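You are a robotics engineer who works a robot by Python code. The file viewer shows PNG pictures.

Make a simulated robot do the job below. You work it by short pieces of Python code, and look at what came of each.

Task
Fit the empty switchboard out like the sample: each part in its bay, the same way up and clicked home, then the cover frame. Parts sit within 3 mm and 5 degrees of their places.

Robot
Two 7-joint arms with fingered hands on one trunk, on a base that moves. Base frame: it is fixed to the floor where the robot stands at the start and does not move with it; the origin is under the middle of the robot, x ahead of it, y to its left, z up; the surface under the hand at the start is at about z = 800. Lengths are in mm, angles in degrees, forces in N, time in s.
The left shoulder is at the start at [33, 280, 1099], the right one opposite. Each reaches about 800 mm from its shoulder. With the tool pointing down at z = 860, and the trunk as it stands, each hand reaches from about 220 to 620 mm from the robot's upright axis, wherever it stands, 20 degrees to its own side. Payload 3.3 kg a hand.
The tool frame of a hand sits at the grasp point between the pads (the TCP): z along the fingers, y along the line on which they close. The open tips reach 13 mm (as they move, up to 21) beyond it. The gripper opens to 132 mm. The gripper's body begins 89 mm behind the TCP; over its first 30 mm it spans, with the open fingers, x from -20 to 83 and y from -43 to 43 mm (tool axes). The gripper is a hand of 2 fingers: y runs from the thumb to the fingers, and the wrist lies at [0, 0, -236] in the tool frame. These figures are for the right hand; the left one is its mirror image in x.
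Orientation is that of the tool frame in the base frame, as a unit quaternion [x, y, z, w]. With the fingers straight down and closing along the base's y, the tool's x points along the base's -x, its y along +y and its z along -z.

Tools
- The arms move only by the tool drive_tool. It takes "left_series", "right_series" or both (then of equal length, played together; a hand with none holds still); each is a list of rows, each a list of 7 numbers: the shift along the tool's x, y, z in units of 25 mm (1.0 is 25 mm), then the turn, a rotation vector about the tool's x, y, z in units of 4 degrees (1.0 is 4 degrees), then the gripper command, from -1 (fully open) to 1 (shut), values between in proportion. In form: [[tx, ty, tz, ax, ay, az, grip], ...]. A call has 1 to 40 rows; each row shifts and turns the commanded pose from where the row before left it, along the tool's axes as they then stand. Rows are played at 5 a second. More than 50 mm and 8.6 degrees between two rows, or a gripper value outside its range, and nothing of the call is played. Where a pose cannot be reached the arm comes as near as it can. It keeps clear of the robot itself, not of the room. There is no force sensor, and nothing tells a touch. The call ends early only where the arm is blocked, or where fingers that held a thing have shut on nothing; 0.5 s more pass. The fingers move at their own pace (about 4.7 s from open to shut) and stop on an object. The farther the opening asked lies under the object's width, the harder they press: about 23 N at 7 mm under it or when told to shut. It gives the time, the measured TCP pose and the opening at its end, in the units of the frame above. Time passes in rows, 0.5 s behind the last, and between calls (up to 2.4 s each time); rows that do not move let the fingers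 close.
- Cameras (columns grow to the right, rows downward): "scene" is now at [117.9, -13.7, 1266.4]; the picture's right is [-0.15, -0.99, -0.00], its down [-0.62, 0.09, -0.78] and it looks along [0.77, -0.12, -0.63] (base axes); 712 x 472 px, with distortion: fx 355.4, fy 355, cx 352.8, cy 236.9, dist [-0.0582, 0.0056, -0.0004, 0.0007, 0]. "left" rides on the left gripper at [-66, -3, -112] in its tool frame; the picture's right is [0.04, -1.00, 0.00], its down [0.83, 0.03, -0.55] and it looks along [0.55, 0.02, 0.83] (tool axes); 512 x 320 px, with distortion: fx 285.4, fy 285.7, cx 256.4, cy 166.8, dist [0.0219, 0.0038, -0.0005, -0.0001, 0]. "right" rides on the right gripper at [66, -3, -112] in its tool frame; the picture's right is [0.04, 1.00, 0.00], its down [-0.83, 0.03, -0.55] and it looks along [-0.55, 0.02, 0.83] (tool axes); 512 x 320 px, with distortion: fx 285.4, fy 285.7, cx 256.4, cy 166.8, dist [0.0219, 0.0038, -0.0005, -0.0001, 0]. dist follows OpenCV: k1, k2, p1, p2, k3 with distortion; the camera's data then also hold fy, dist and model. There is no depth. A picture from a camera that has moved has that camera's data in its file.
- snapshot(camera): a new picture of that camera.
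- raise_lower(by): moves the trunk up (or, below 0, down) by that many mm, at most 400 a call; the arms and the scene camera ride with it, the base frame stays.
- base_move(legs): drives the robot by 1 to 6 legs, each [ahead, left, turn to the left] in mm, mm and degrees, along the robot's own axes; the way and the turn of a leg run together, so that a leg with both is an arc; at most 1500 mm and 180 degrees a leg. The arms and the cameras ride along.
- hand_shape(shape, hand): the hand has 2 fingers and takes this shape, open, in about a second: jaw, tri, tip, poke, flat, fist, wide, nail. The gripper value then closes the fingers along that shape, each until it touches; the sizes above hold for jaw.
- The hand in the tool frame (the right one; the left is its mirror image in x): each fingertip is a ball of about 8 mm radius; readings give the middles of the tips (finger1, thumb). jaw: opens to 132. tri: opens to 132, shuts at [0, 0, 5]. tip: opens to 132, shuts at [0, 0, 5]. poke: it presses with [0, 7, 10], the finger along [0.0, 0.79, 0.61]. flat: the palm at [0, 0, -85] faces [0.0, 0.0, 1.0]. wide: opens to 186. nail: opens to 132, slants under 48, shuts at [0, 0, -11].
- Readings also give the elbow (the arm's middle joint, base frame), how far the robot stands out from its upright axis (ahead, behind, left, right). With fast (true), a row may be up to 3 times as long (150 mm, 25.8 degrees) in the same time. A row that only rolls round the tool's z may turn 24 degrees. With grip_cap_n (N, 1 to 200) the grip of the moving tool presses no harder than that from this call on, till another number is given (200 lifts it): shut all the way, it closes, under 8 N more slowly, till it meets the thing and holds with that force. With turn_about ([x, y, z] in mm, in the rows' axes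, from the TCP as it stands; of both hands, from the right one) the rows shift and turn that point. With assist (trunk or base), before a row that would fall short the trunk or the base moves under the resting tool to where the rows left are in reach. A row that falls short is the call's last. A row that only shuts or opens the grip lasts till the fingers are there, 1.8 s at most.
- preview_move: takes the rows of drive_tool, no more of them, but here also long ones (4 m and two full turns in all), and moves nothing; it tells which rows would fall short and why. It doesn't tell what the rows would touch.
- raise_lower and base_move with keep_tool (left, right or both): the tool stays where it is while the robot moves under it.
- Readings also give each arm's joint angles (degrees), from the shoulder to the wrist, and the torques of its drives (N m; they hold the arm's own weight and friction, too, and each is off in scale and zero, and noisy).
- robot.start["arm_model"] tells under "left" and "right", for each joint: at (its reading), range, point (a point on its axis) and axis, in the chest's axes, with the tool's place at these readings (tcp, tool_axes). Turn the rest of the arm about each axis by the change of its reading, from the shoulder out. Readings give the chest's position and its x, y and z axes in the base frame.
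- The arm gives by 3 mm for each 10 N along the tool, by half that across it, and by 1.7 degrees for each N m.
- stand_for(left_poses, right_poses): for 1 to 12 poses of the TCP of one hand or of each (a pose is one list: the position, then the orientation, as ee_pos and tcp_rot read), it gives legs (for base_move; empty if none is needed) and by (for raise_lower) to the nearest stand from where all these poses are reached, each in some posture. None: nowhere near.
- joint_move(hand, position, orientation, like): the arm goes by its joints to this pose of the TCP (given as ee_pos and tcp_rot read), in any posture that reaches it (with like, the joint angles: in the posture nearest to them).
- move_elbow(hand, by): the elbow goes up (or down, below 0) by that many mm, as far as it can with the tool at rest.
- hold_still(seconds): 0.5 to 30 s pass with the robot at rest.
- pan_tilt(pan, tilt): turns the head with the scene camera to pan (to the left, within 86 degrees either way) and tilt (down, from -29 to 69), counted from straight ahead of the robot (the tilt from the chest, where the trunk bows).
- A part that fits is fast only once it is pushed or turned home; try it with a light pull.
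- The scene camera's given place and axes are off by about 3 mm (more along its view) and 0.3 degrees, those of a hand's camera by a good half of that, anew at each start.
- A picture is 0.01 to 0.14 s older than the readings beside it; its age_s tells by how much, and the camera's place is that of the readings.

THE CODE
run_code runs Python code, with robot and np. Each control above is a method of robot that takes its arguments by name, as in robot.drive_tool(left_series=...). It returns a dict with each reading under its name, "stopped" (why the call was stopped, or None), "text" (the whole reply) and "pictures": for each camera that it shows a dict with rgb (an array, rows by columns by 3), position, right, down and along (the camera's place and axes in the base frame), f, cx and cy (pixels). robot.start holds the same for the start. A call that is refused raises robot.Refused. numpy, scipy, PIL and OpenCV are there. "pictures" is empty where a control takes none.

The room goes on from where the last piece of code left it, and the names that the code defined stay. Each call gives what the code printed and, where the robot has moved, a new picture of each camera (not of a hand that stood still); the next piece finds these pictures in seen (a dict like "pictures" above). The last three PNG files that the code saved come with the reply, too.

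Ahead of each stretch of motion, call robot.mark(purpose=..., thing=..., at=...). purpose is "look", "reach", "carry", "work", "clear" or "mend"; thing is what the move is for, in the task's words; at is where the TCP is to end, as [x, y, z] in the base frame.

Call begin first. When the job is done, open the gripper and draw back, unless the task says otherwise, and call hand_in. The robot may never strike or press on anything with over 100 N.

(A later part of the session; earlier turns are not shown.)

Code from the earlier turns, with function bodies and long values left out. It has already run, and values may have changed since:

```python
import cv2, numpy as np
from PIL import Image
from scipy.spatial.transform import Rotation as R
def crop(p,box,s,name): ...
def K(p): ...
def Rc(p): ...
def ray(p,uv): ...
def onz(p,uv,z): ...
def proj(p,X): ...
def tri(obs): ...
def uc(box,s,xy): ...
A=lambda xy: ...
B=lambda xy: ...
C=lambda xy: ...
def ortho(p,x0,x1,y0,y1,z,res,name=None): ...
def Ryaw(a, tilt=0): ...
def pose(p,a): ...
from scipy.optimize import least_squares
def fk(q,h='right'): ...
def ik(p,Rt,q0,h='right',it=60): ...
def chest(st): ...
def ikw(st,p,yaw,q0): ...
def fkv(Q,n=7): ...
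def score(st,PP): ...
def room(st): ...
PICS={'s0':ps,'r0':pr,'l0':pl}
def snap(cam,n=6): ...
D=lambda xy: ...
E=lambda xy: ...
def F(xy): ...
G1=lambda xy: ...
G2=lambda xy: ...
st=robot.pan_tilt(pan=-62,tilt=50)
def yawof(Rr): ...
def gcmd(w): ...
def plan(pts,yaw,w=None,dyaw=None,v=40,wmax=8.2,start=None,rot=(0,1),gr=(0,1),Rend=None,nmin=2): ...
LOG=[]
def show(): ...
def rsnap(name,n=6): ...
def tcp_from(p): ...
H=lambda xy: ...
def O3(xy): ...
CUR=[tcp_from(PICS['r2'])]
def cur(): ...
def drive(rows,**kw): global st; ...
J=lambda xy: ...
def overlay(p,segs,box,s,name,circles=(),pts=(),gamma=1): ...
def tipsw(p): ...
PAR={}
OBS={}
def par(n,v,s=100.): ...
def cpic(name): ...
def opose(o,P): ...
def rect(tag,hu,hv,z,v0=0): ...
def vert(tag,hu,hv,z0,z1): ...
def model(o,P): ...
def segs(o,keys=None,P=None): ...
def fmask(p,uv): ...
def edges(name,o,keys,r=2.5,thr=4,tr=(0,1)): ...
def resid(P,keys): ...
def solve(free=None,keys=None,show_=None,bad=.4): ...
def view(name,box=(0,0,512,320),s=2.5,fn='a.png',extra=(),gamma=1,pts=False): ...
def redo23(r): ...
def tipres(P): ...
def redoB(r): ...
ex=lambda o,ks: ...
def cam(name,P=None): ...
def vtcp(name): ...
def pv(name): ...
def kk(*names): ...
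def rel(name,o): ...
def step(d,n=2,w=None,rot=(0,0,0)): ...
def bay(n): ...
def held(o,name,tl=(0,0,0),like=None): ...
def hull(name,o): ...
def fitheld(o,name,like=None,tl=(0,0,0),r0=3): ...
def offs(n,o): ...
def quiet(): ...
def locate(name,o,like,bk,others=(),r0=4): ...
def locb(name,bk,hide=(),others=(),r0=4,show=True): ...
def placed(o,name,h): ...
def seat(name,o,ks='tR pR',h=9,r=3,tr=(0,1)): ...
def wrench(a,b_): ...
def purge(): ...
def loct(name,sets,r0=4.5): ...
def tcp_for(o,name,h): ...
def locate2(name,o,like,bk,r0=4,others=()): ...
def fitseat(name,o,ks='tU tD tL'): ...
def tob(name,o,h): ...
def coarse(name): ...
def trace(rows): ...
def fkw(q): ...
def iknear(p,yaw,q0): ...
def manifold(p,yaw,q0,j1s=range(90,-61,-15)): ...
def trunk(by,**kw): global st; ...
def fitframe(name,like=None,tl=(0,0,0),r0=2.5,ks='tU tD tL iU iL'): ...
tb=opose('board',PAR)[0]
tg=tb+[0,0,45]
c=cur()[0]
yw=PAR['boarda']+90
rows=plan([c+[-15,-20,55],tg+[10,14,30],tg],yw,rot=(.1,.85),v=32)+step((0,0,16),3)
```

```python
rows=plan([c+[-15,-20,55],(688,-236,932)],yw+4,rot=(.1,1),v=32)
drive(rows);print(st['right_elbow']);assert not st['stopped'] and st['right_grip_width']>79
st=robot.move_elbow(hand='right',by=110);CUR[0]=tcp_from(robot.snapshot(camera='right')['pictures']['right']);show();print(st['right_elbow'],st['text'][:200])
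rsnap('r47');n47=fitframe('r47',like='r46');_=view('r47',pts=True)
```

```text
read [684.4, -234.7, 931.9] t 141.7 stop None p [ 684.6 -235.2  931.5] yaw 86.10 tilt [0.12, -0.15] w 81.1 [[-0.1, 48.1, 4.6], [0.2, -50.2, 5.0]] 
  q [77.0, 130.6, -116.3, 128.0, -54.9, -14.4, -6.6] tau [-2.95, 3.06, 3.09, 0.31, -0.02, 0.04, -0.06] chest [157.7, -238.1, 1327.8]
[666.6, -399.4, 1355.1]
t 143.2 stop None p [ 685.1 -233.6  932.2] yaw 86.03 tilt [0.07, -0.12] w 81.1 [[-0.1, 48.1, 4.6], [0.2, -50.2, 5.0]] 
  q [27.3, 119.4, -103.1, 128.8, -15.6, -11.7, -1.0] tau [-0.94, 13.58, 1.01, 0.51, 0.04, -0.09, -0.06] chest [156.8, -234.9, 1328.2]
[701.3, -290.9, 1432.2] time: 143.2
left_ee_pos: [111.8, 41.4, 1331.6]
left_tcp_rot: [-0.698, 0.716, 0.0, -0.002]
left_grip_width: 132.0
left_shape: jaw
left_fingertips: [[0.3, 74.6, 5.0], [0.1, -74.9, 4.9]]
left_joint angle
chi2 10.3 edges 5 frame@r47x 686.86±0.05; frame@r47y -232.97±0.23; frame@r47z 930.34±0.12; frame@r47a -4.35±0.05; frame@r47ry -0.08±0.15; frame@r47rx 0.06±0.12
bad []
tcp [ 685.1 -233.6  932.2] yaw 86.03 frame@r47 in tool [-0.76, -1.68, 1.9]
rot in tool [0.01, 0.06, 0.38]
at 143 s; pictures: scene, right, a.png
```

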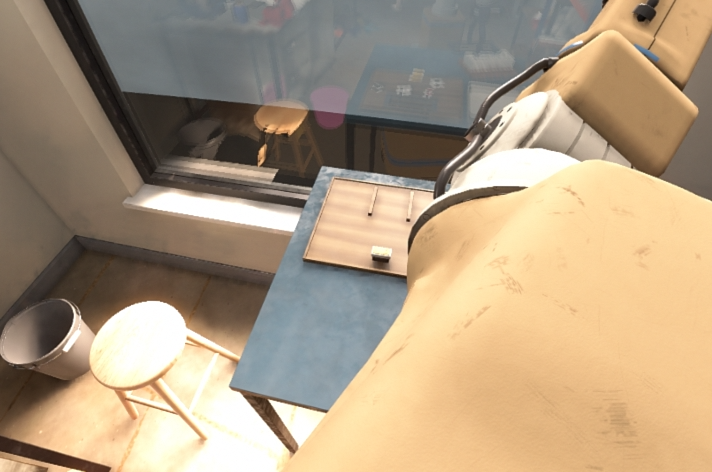

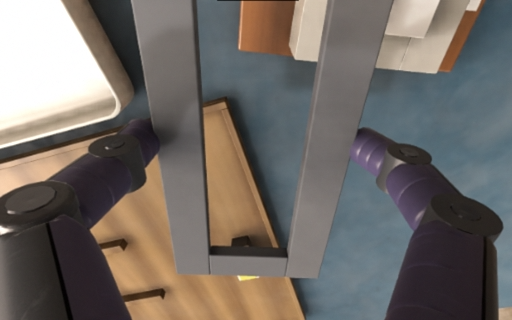

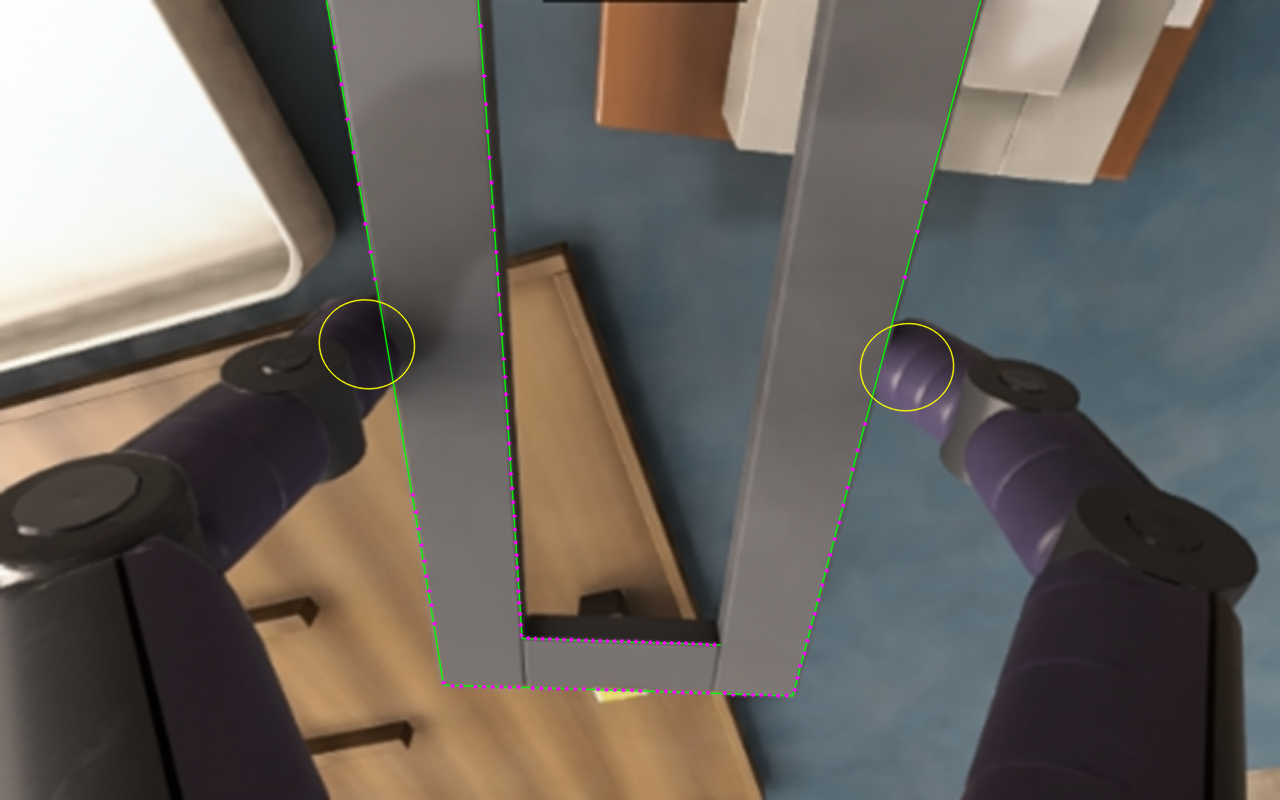

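```python
yw=PAR['boarda']+90+.42;FT_=np.array([.2,-1.5,1.4])
tg=tb+[0,.3,45]-Ryaw(yw).apply(FT_)*[1,1,0];print(tg)
rows=plan([tg+[6,8,24],tg],yw,rot=(0,.85),v=30)+step((0,0,18),3)
pv_=robot.preview_move(right_series=rows+step((0,0,25),2))['text'];print(len(rows),pv_);assert pv_.startswith('every')
drive(rows)
rsnap('r48');n48=fitframe('r48',like='r47');_=view('r48',pts=True,extra=ex('board','tU tD tL'))
```

```text
[ 605.2 -340.3  908. ]
10 every row is in reach
right fingertips at the last pose, as now bent (base frame): [[558.0, -337.0, 857.0], [656.0, -349.0, 857.0]]
read [605.8, -341.5, 885.9] t 145.7 stop None p [ 605.6 -340.8  886.4] yaw 83.20 tilt [-0.02, -0.28] w 81.1 [[-0.1, 48.1, 4.6], [0.2, -50.2, 5.0]] 
  q [14.1, 95.1, -142.4, 129.6, 43.9, -25.6, -22.1] tau [-2.72, 13.73, -1.88, 2.16, 0.01, -0.1, -0.04] chest [157.2, -237.2, 1327.2]
chi2 7.9 edges 5 frame@r48x 607.20±0.06; frame@r48y -340.92±0.21; frame@r48z 884.86±0.13; frame@r48a -7.35±0.04; frame@r48ry -0.21±0.15; frame@r48rx 0.50±0.12
bad []
tcp [ 605.6 -340.8  886.4] yaw 83.20 frame@r48 in tool [-0.02, -1.64, 1.57]
rot in tool [0.23, -0.21, 0.54]
at 146 s; pictures: scene, right, a.png
```

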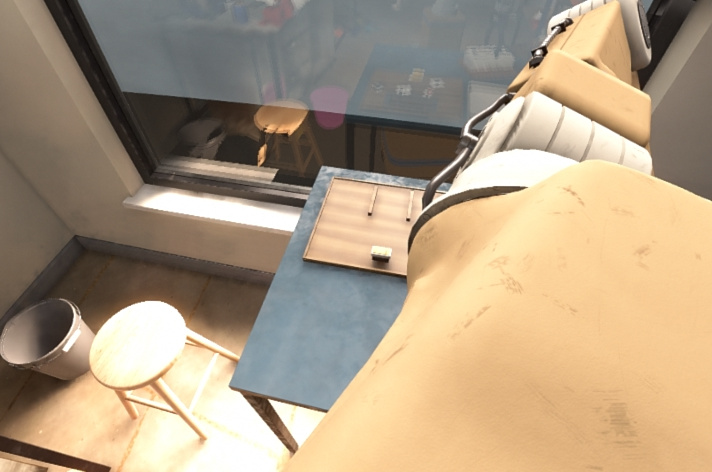

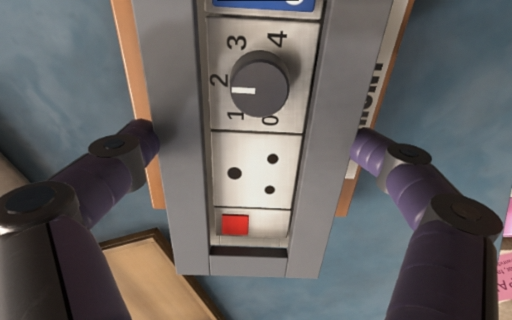

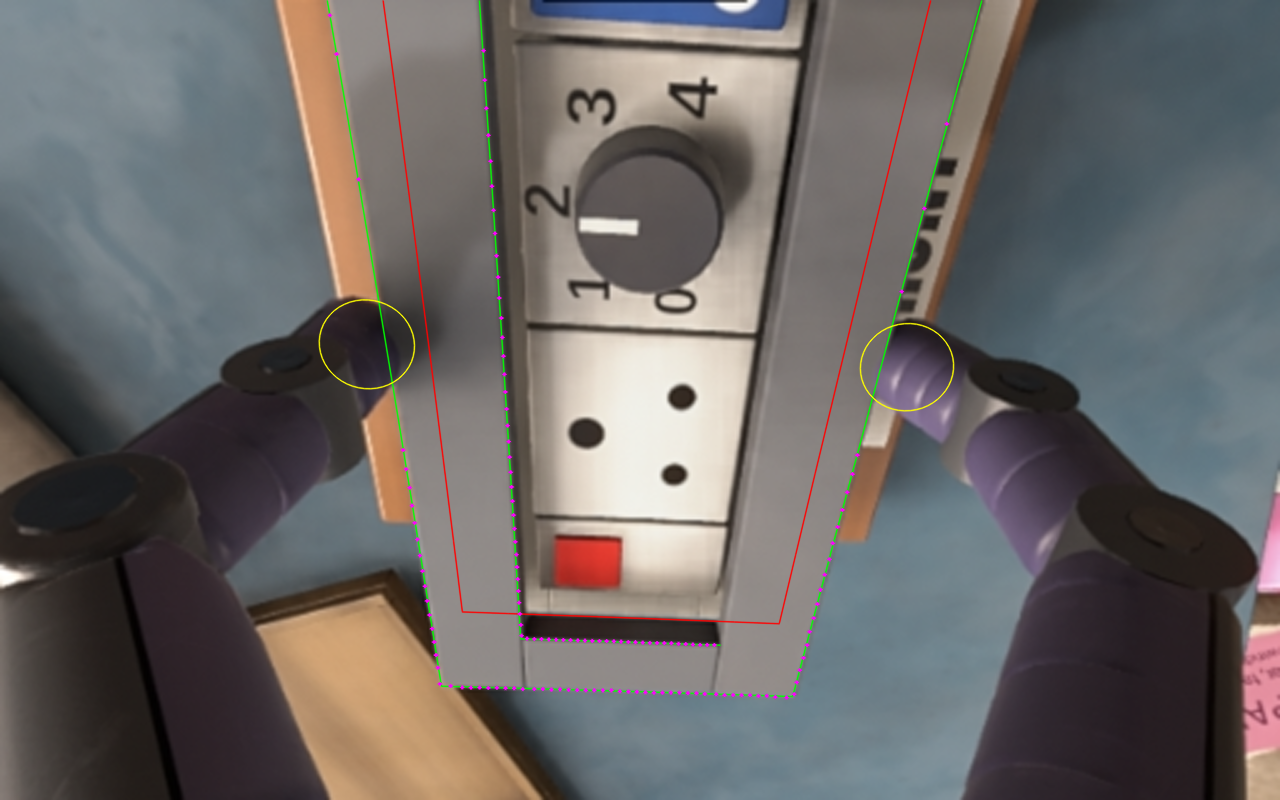

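```python
tb,Rb=opose('board',PAR)
def bortho(name,h,u0,u1,v0,v1,res=.2):
    us=np.arange(u1,u0,-res);vs=np.arange(v1,v0,-res);U,V=np.meshgrid(us,vs,indexing='ij')
    X=np.stack([U,V,np.full_like(U,h)],-1).reshape(-1,3)@Rb.T+tb;uv=proj(cpic(name),X).reshape(*U.shape,2).astype(np.float32)
    return cv2.remap(PICS[name]['rgbf'],uv[...,0],uv[...,1],cv2.INTER_CUBIC),U,V
Image.fromarray(np.vstack([bortho(n,9.1,-30,30,-85,85,.15)[0] for n in('r41','r48')]).clip(0,255).astype(np.uint8)).save('a.png')
FE={'big':(10,25,9.3,6.5,6.5),'s1':(-8,34,9.3,5.5,5.5),'s2':(-8,16,9.3,5.5,5.5),'4':(-7.5,-41,9.2,6,5),'3':(9,-39,9.2,6,5),'red':(10,62,10.2,10,10)}
def feat(name,k):
    u,v,h,a,b_=FE[k]
    for it in range(3):
        im,U,V=bortho(name,h,u-a,u+a,v-b_,v+b_,.1)
        if k=='red': w=np.clip(((im[...,0]-im[...,1])/(im[...,0]+5)-.3)*5,0,1)
        else:
            g=im.mean(2);bg=cv2.morphologyEx(g,cv2.MORPH_CLOSE,np.ones((95,95) if len(k)>1 else (30,30)));w=np.clip((1-g/bg-.25)*4,0,1)
        u,v=(w*U).sum()/w.sum(),(w*V).sum()/w.sum()
    return np.array([u,v,h])
FP={}
for n in('r22','r23','r31','r41','r42','r48'):
    FP[n]={k:feat(n,k) for k in FE if not(n in('r22','r23') and k in'34')};print(n,{k:v[:2].round(2).tolist() for k,v in FP[n].items()})
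```

```text
r22 {'big': [10.41, 25.13], 's1': [-9.23, 35.34], 's2': [-9.2, 14.95], 'red': [9.42, 62.25]}
r23 {'big': [11.09, 24.66], 's1': [-8.53, 34.87], 's2': [-8.55, 14.49], 'red': [10.14, 61.83]}
r31 {'big': [11.01, 25.14], 's1': [-8.58, 35.31], 's2': [-8.55, 14.92], '4': [-4.69, -40.86], '3': [10.24, -39.6], 'red': [10.18, 62.17]}
r41 {'big': [10.39, 25.92], 's1': [-9.21, 36.14], 's2': [-9.19, 15.73], '4': [-5.48, -40.59], '3': [9.54, -38.68], 'red': [9.54, 63.0]}
r42 {'big': [10.99, 25.52], 's1': [-8.59, 35.63], 's2': [-8.61, 15.3], '4': [-4.56, -40.4], '3': [10.17, -39.17], 'red': [10.11, 62.55]}
r48 {'big': [9.94, 24.49], 's1': [-9.64, 34.62], 's2': [-9.58, 14.33], '4': [-5.82, -41.75], '3': [9.35, -40.09], 'red': [9.23, 61.95]}
at 146 s; pictures: a.png
```

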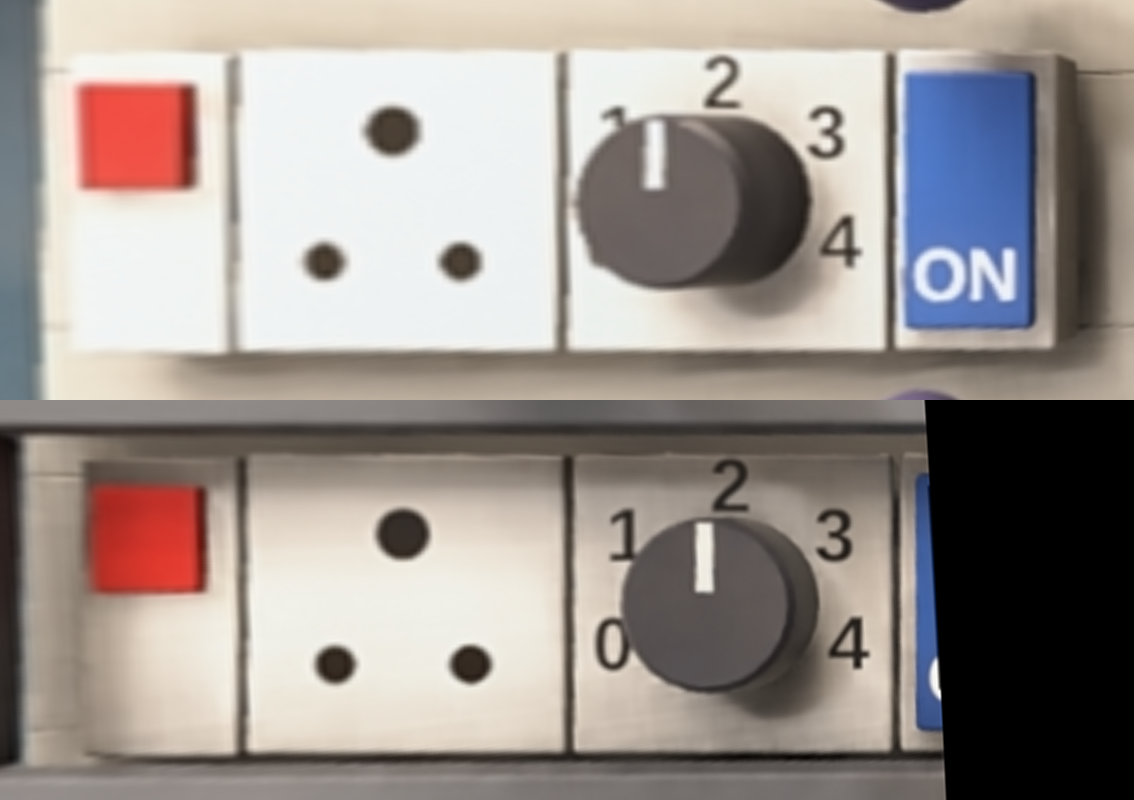

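```python
REF={k:(FP['r41'][k]+FP['r22'][k])/2 if k in FP['r22'] else FP['r41'][k]-[0,.15,0] for k in FE}
def locm(name):
    if name not in PICS: rsnap(name)
    cam(name)
    for it in range(2):
        cp=cpic(name);uv={k:proj(cp,Rb@feat(name,k)+tb)[0] for k in FE}
        def f(x):
            PAR.update(zip(pv(name),map(float,x)));cp=cpic(name)
            return np.r_[np.concatenate([(proj(cp,Rb@REF[k]+tb)[0]-uv[k])/.35 for k in FE]),x[:3]/1.,x[3:]/.1]
        s=least_squares(f,[PAR[k] for k in pv(name)],diff_step=None,x_scale=[1,1,1,.1,.1,.1]);f(s.x)
    t,Rt=vtcp(name);print('locm',s.x.round(2).tolist(),'cost %.1f'%s.cost,'tcp in board',(Rb.T@(t-tb)).round(2).tolist())
def foff(n):
    c,Ro=opose(n,PAR);d=Rb.T@(c-tb);e=R.from_matrix(Rb.T@Ro).as_euler('ZYX',degrees=True);print('frame top in board',d.round(2).tolist(),'ypr',e.round(2).tolist());return d,e
locm('r48');n48=fitframe('r48',like='r47');d,e=foff(n48)
drive(step((.4,.7,3.4),2));a0=LOG[-1]
locm('r49');n49=fitframe('r49',like='r48');d,e=foff(n49);_=view('r49',(110,0,410,290),4)
```

```text
locm [0.53, 1.25, -0.51, -0.02, -0.0, -0.0] cost 2.6 tcp in board [-0.75, 1.43, 22.91]
chi2 7.9 edges 5 frame@r48x 607.75±0.06; frame@r48y -339.64±0.21; frame@r48z 884.37±0.13; frame@r48a -7.35±0.04; frame@r48ry -0.21±0.15; frame@r48rx 0.51±0.12
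bad []
tcp [ 606.1 -339.5  885.9] yaw 83.20 frame@r48 in tool [-0.02, -1.64, 1.57]
rot in tool [0.22, -0.21, 0.54]
frame top in board [0.89, 1.48, 21.34] ypr [0.15, -0.21, 0.51]
read [605.0, -341.3, 884.7] t 146.5 stop None p [ 605.4 -342.3  883.4] yaw 83.08 tilt [0.01, -0.23] w 81.1 [[-0.1, 48.1, 4.6], [0.2, -50.2, 5.0]] 
  q [6.9, 93.5, -136.3, 128.8, 45.4, -25.9, -21.5] tau [-2.58, 13.19, -1.78, 1.66, 0.07, -0.12, -0.01] chest [157.1, -237.2, 1327.7]
locm [0.29, 1.51, -0.59, -0.02, 0.03, -0.04] cost 3.9 tcp in board [-1.12, 0.12, 19.77]
chi2 8.0 edges 5 frame@r49x 607.16±0.06; frame@r49y -340.85±0.21; frame@r49z 881.31±0.12; frame@r49a -7.46±0.04; frame@r49ry -0.31±0.15; frame@r49rx 0.32±0.12
bad []
tcp [ 605.6 -340.7  882.8] yaw 83.13 frame@r49 in tool [-0.06, -1.59, 1.49]
rot in tool [0.3, -0.07, 0.58]
frame top in board [0.47, 0.2, 18.28] ypr [0.04, -0.31, 0.32]
at 147 s; pictures: scene, right, a.png
```

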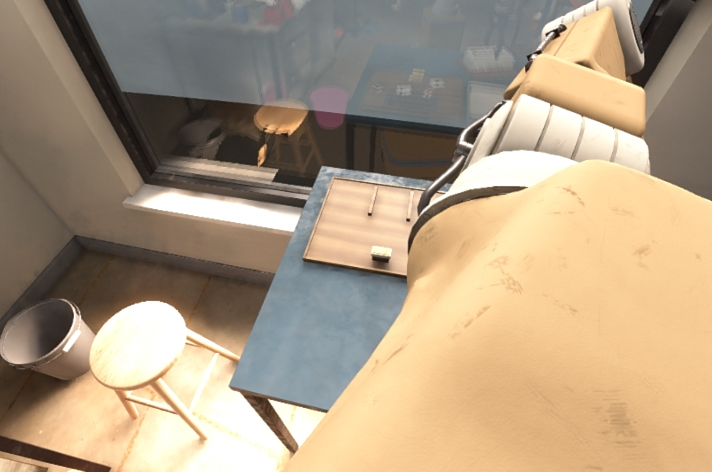

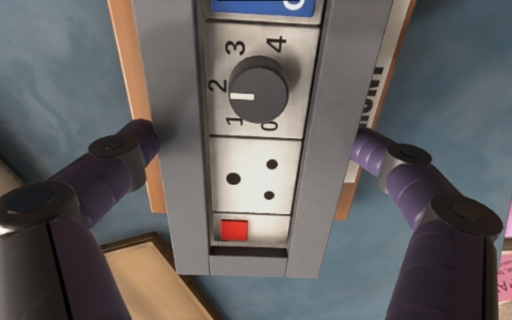

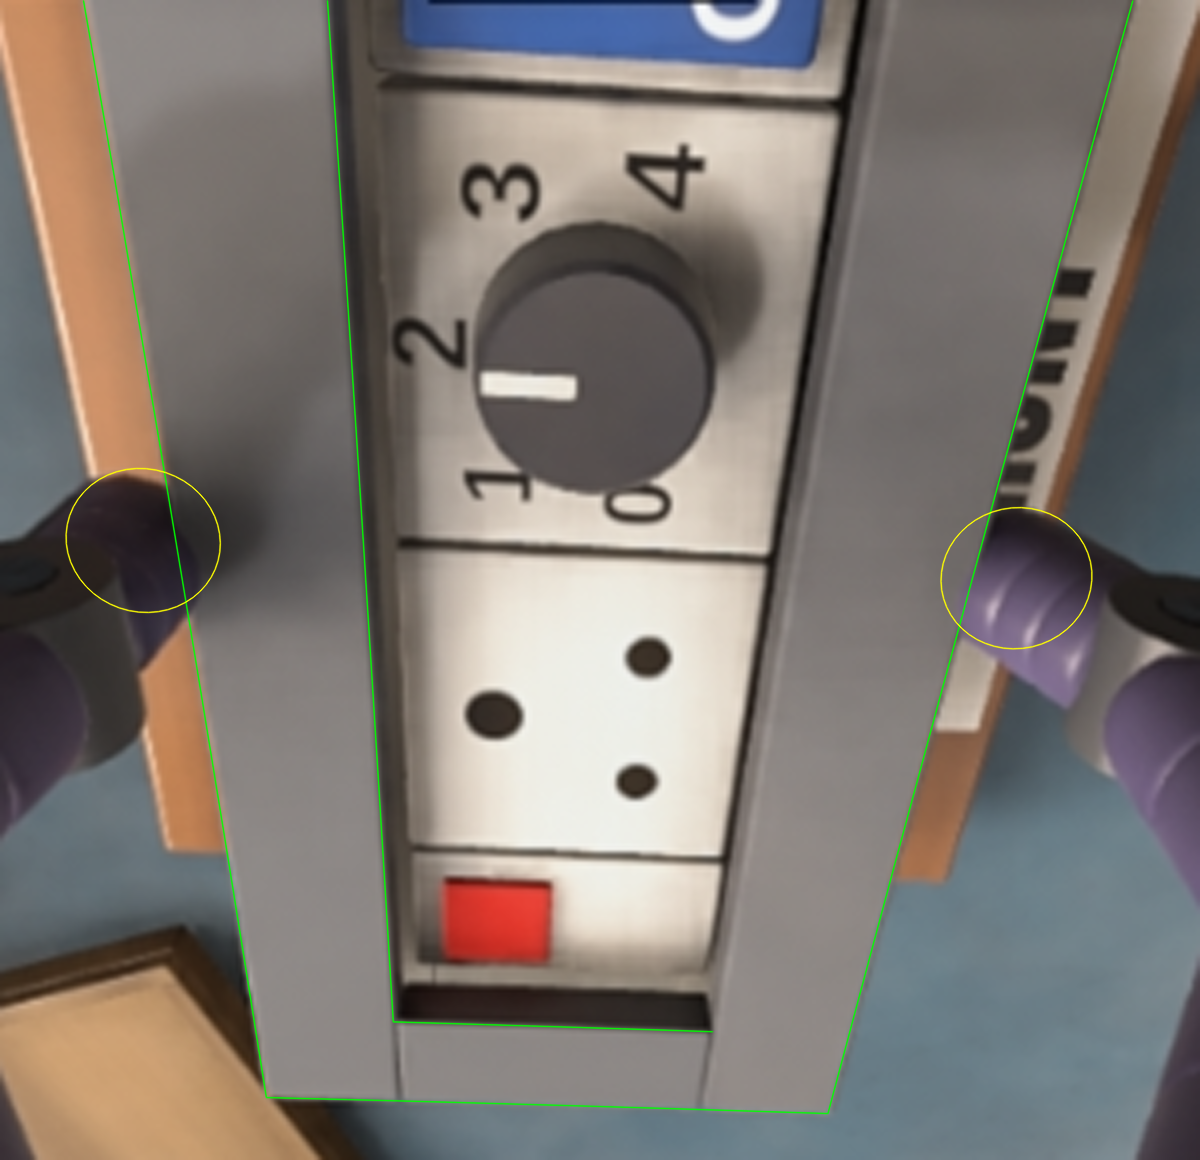

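```python
drive(step((-.2,.5,1),1)+step((0,0,5),3));print(wrench(a0,LOG[-1]))
locm('r50');n50=fitframe('r50',like='r49');d,e=foff(n50);_=view('r50',(110,0,410,290),4)
```

```text
read [604.1, -342.3, 877.3] t 147.7 stop None p [ 604.2 -342.3  878.6] yaw 83.14 tilt [0.16, -0.31] w 81.0 [[-0.1, 48.1, 4.6], [0.2, -50.2, 5.0]] 
  q [6.9, 91.8, -136.3, 127.9, 46.0, -26.7, -21.0] tau [-3.25, 12.22, -1.98, 2.8, -0.1, 0.15, -0.06] chest [157.2, -237.2, 1327.7]
[-1.5  0.   1.7]
locm [0.17, 1.36, -2.09, 0.04, 0.04, -0.02] cost 7.9 tcp in board [-2.4, -0.29, 13.48]
chi2 9.5 edges 5 frame@r50x 606.02±0.06; frame@r50y -341.16±0.20; frame@r50z 875.13±0.13; frame@r50a -7.43±0.05; frame@r50ry -0.37±0.16; frame@r50rx 2.65±0.13
bad []
tcp [ 604.3 -341.   876.5] yaw 83.18 frame@r50 in tool [-0.01, -1.77, 1.39]
rot in tool [0.25, -2.37, 0.6]
frame top in board [-0.63, -0.26, 12.09] ypr [0.07, -0.37, 2.65]
at 148 s; pictures: scene, right, a.png
```

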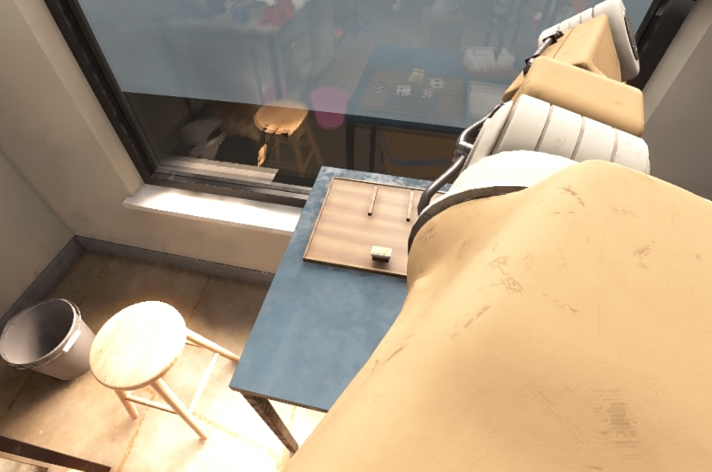

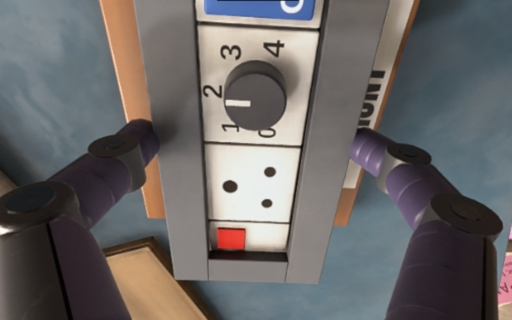

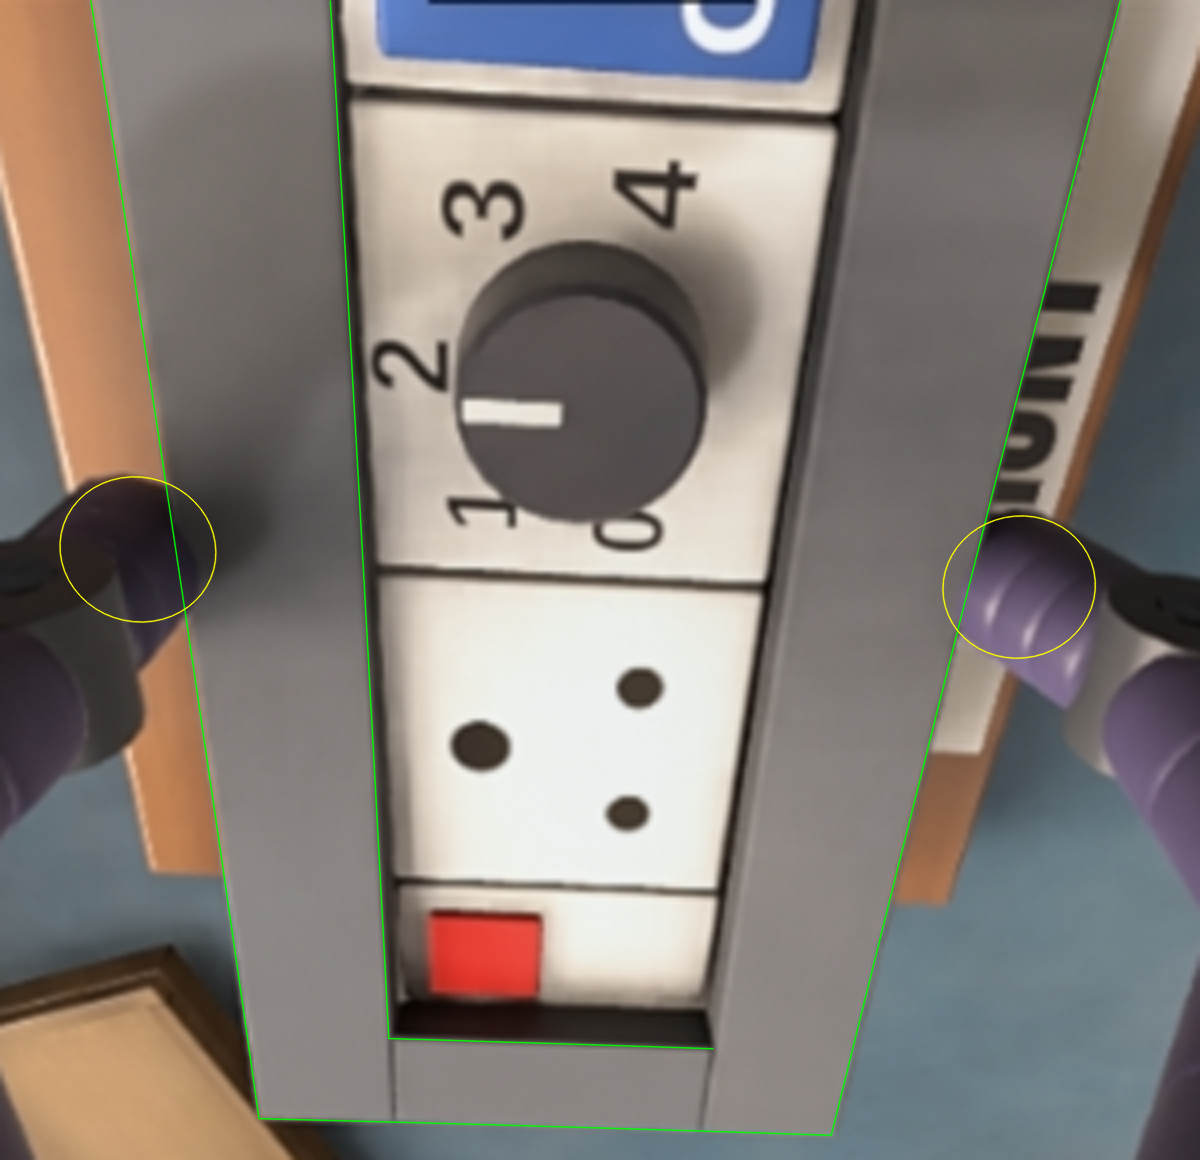

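```python
drive(step((-1.6,-.4,0),2));print(wrench(a0,LOG[-1]))
locm('r51');n51=fitframe('r51',like='r50');d,e=foff(n51);_=view('r51',(110,0,410,290),4)
crop(PICS['r51'],(195,210,305,290),10,'b.png')
```

```text
read [604.5, -341.1, 877.8] t 148.6 stop None p [ 604.5 -341.5  876.9] yaw 83.17 tilt [0.02, -0.19] w 81.3 [[-0.1, 48.1, 4.6], [0.2, -50.2, 5.0]] 
  q [7.2, 92.4, -135.9, 127.9, 44.9, -26.5, -20.6] tau [-2.66, 14.13, -1.62, 1.86, -0.07, -0.04, 0.01] chest [157.0, -237.2, 1327.7]
[-0.4 -0.2  1.5]
locm [0.57, 1.76, -0.37, -0.05, 0.03, -0.04] cost 7.2 tcp in board [-1.78, 1.16, 13.57]
chi2 8.3 edges 5 frame@r51x 606.41±0.06; frame@r51y -339.79±0.20; frame@r51z 875.17±0.12; frame@r51a -7.37±0.04; frame@r51ry -0.17±0.15; frame@r51rx 2.60±0.12
bad []
tcp [ 605.1 -339.6  876.6] yaw 83.22 frame@r51 in tool [0.03, -1.37, 1.44]
rot in tool [0.17, -2.36, 0.59]
frame top in board [-0.42, 1.15, 12.14] ypr [0.13, -0.17, 2.6]
at 149 s; pictures: scene, a.png, b.png
```

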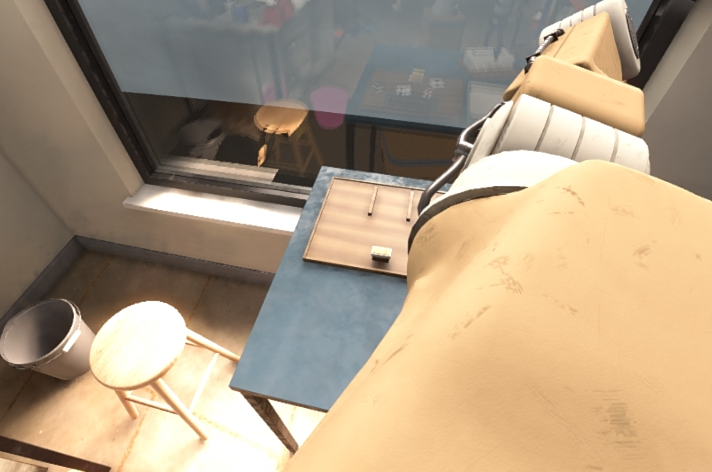

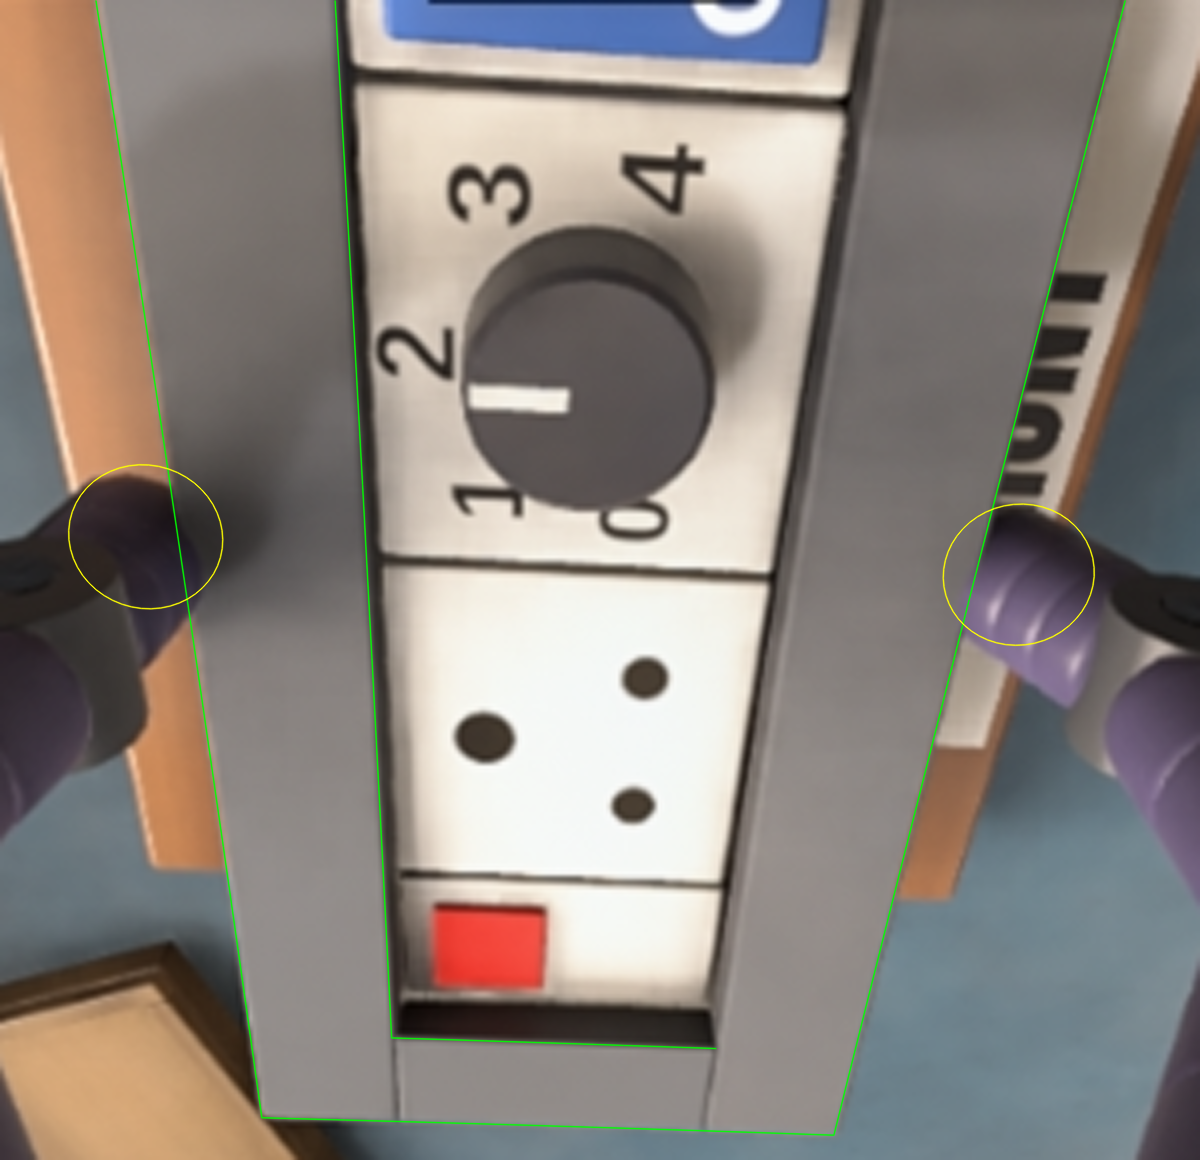

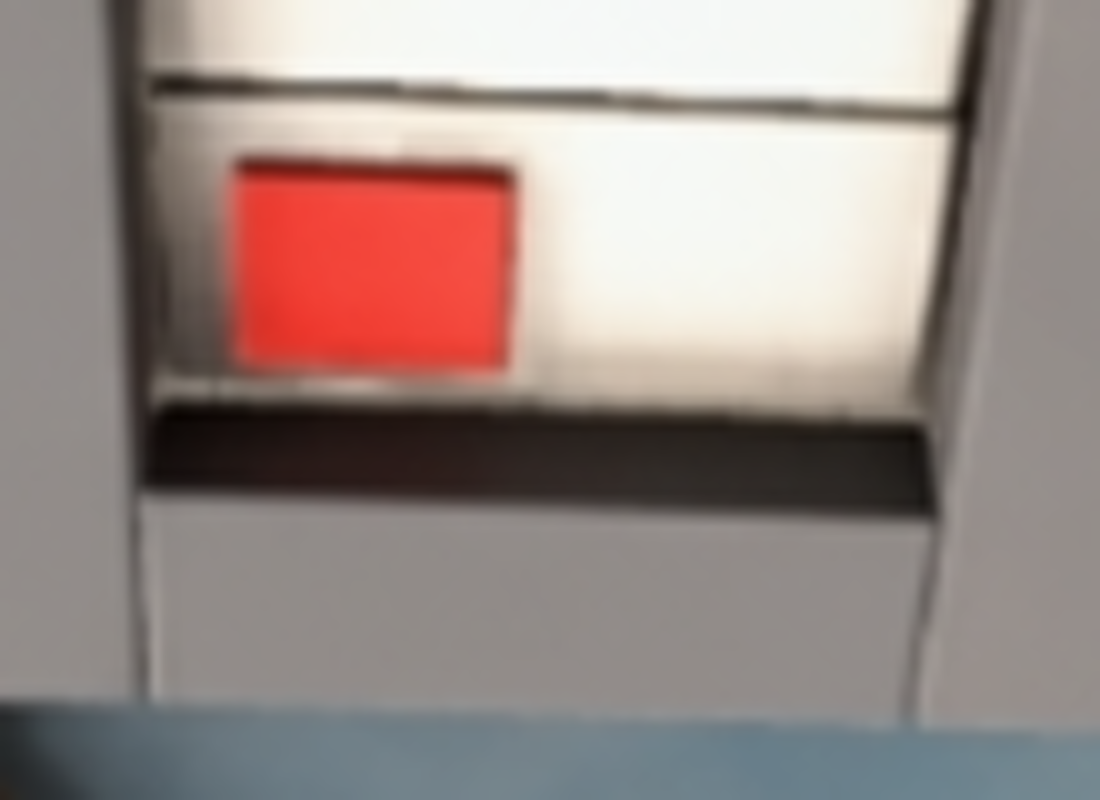

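```python
drive(step((-.3,0,.8),3,rot=(0,2.6,0)));print(wrench(a0,LOG[-1]))
locm('r52');n52=fitframe('r52',like='r51',r0=4);d,e=foff(n52);_=view('r52',(110,0,410,310),3.8)
crop(PICS['r52'],(195,220,305,310),10,'b.png')
```

```text
read [604.9, -340.1, 876.0] t 149.8 stop None p [ 605.1 -340.2  877.6] yaw 83.12 tilt [0.09, 2.55] w 81.4 [[-0.1, 48.1, 4.6], [0.2, -50.2, 5.0]] 
  q [2.9, 95.0, -126.1, 129.0, 35.6, -28.2, -16.5] tau [-2.48, 14.61, -1.36, 2.25, -0.01, -0.02, -0.03] chest [157.1, -237.1, 1327.2]
[-0.4  0.2  3.5]
locm [0.79, 1.94, -1.67, -0.06, 0.0, -0.04] cost 13.5 tcp in board [-1.14, 2.67, 12.93]
chi2 13.2 edges 5 frame@r52x 607.25±0.06; frame@r52y -338.52±0.21; frame@r52z 874.46±0.12; frame@r52a -7.44±0.04; frame@r52ry -0.26±0.15; frame@r52rx -2.02±0.12
bad []
tcp [ 605.9 -338.2  876. ] yaw 83.15 frame@r52 in tool [0.11, -1.38, 1.51]
rot in tool [0.13, -0.46, 0.6]
frame top in board [0.25, 2.52, 11.43] ypr [0.06, -0.26, -2.02]
at 150 s; pictures: scene, a.png, b.png
```

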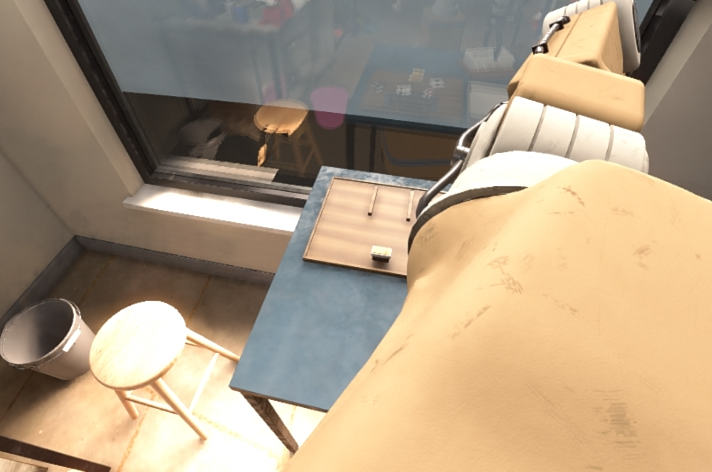

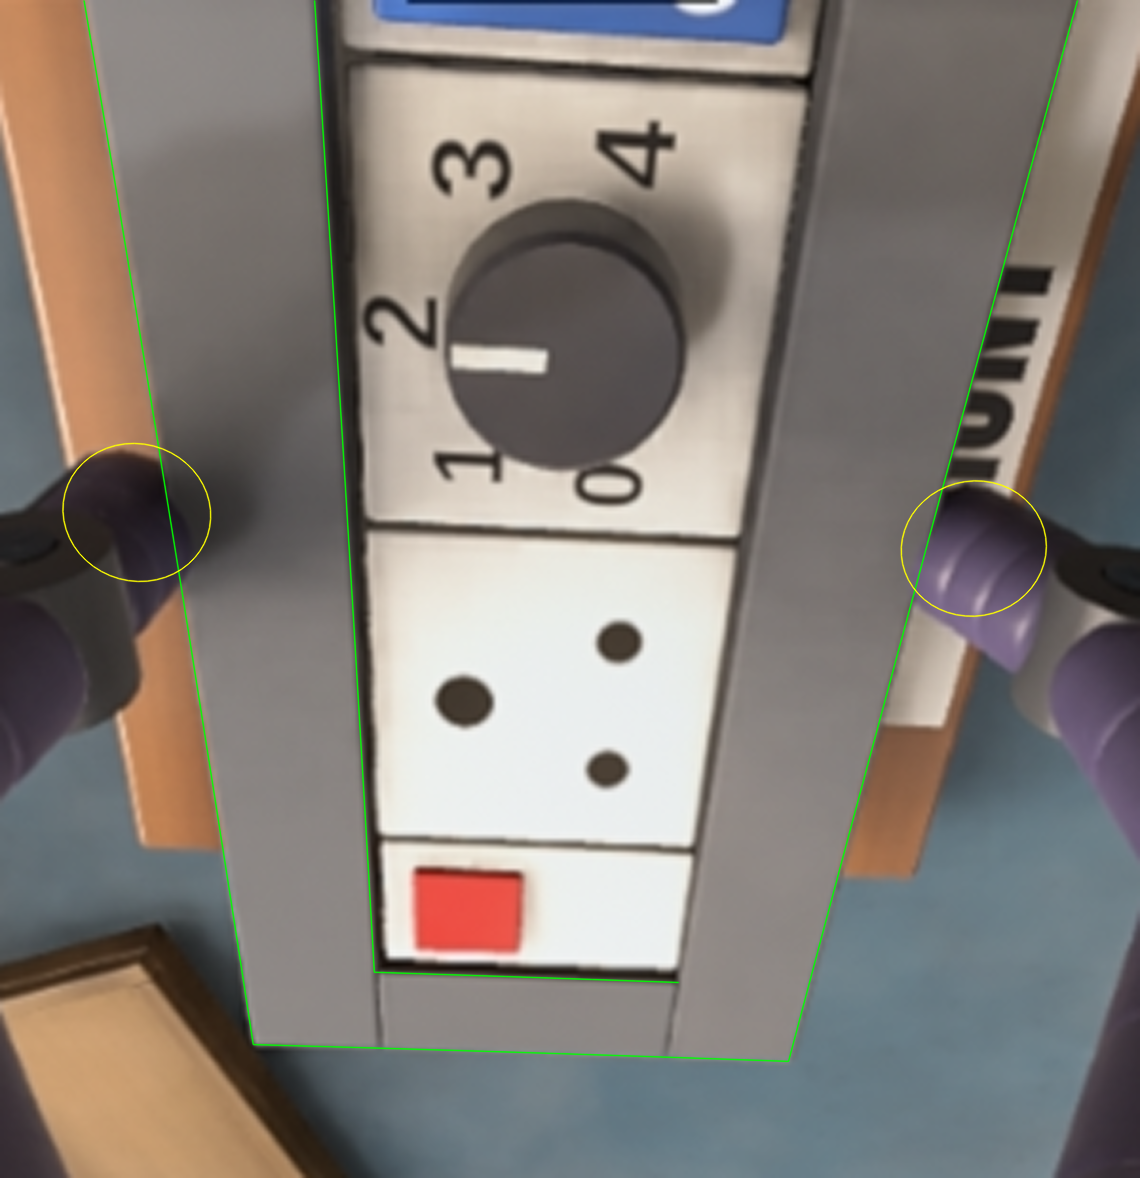

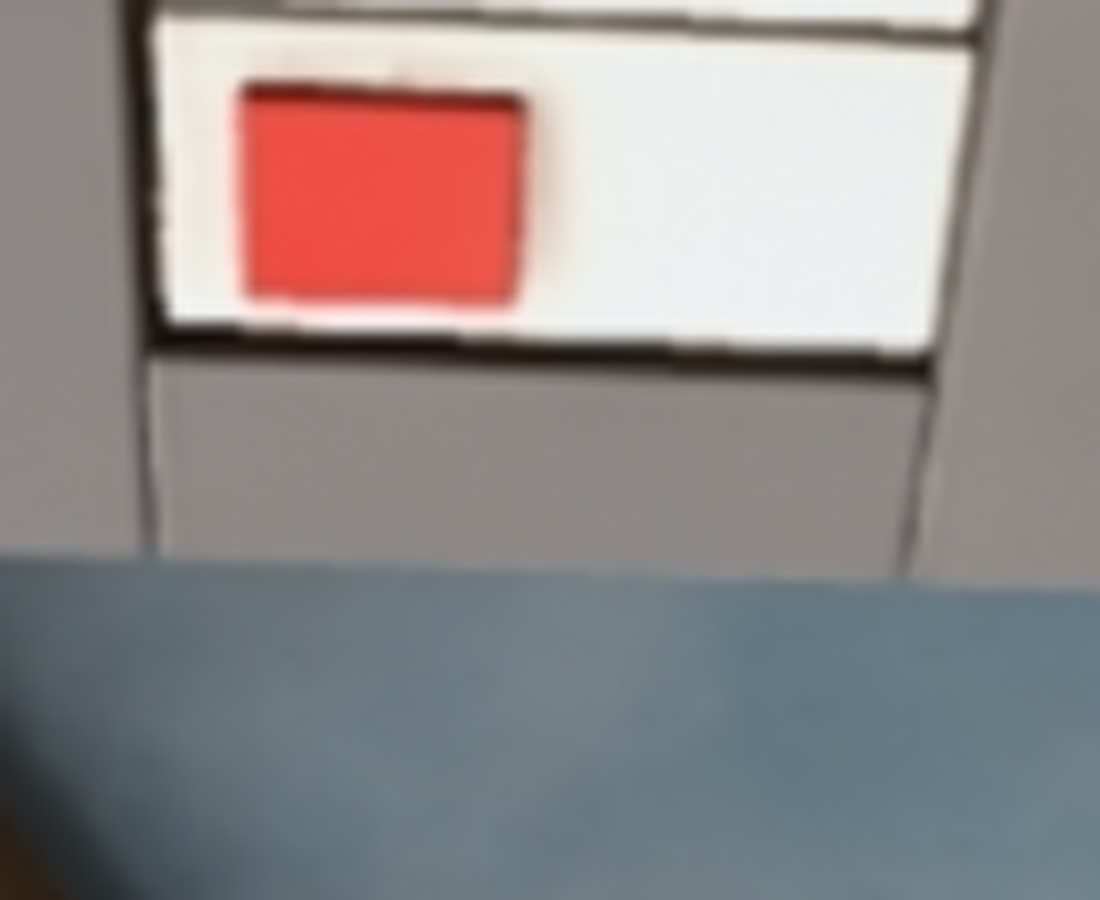

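```python
drive(step((.3,0,.5),3,rot=(0,-2.2,0)));print(wrench(a0,LOG[-1]))
locm('r53');n53=fitframe('r53',like='r52',r0=4);d,e=foff(n53);_=view('r53',(110,0,410,310),3.8)
PICS['l53']=snap('left');crop(PICS['l53'],(440,115,512,200),10,'b.png')
```

```text
read [604.6, -341.9, 876.0] t 150.7 stop None p [ 606.5 -341.3  876.6] yaw 83.08 tilt [-0.11, 0.4] w 81.4 [[-0.1, 48.1, 4.6], [0.2, -50.2, 5.0]] 
  q [1.1, 92.7, -128.9, 127.8, 43.2, -26.6, -19.4] tau [-3.54, 13.0, -2.55, 1.67, -0.45, -0.1, -0.04] chest [157.2, -236.9, 1327.2]
[-0.8 -1.6  0.3]
locm [-0.91, 1.34, -0.95, -0.04, 0.02, -0.0] cost 4.8 tcp in board [-1.3, 0.97, 12.7]
chi2 18.3 edges 5 frame@r53x 606.57±0.13; frame@r53y -339.77±0.21; frame@r53z 873.72±0.23; frame@r53a -7.81±0.09; frame@r53ry -0.40±0.18; frame@r53rx -0.88±0.19
bad [(('r53', 'frame@r53', 'iU'), 0.24, 0.49)]
tcp [ 605.5 -339.9  875.7] yaw 83.09 frame@r53 in tool [-0.23, -1.05, 2.01]
rot in tool [0.53, 0.51, 0.91]
frame top in board [-0.26, 1.19, 10.69] ypr [-0.31, -0.4, -0.88]
at 151 s; pictures: scene, a.png, b.png
```

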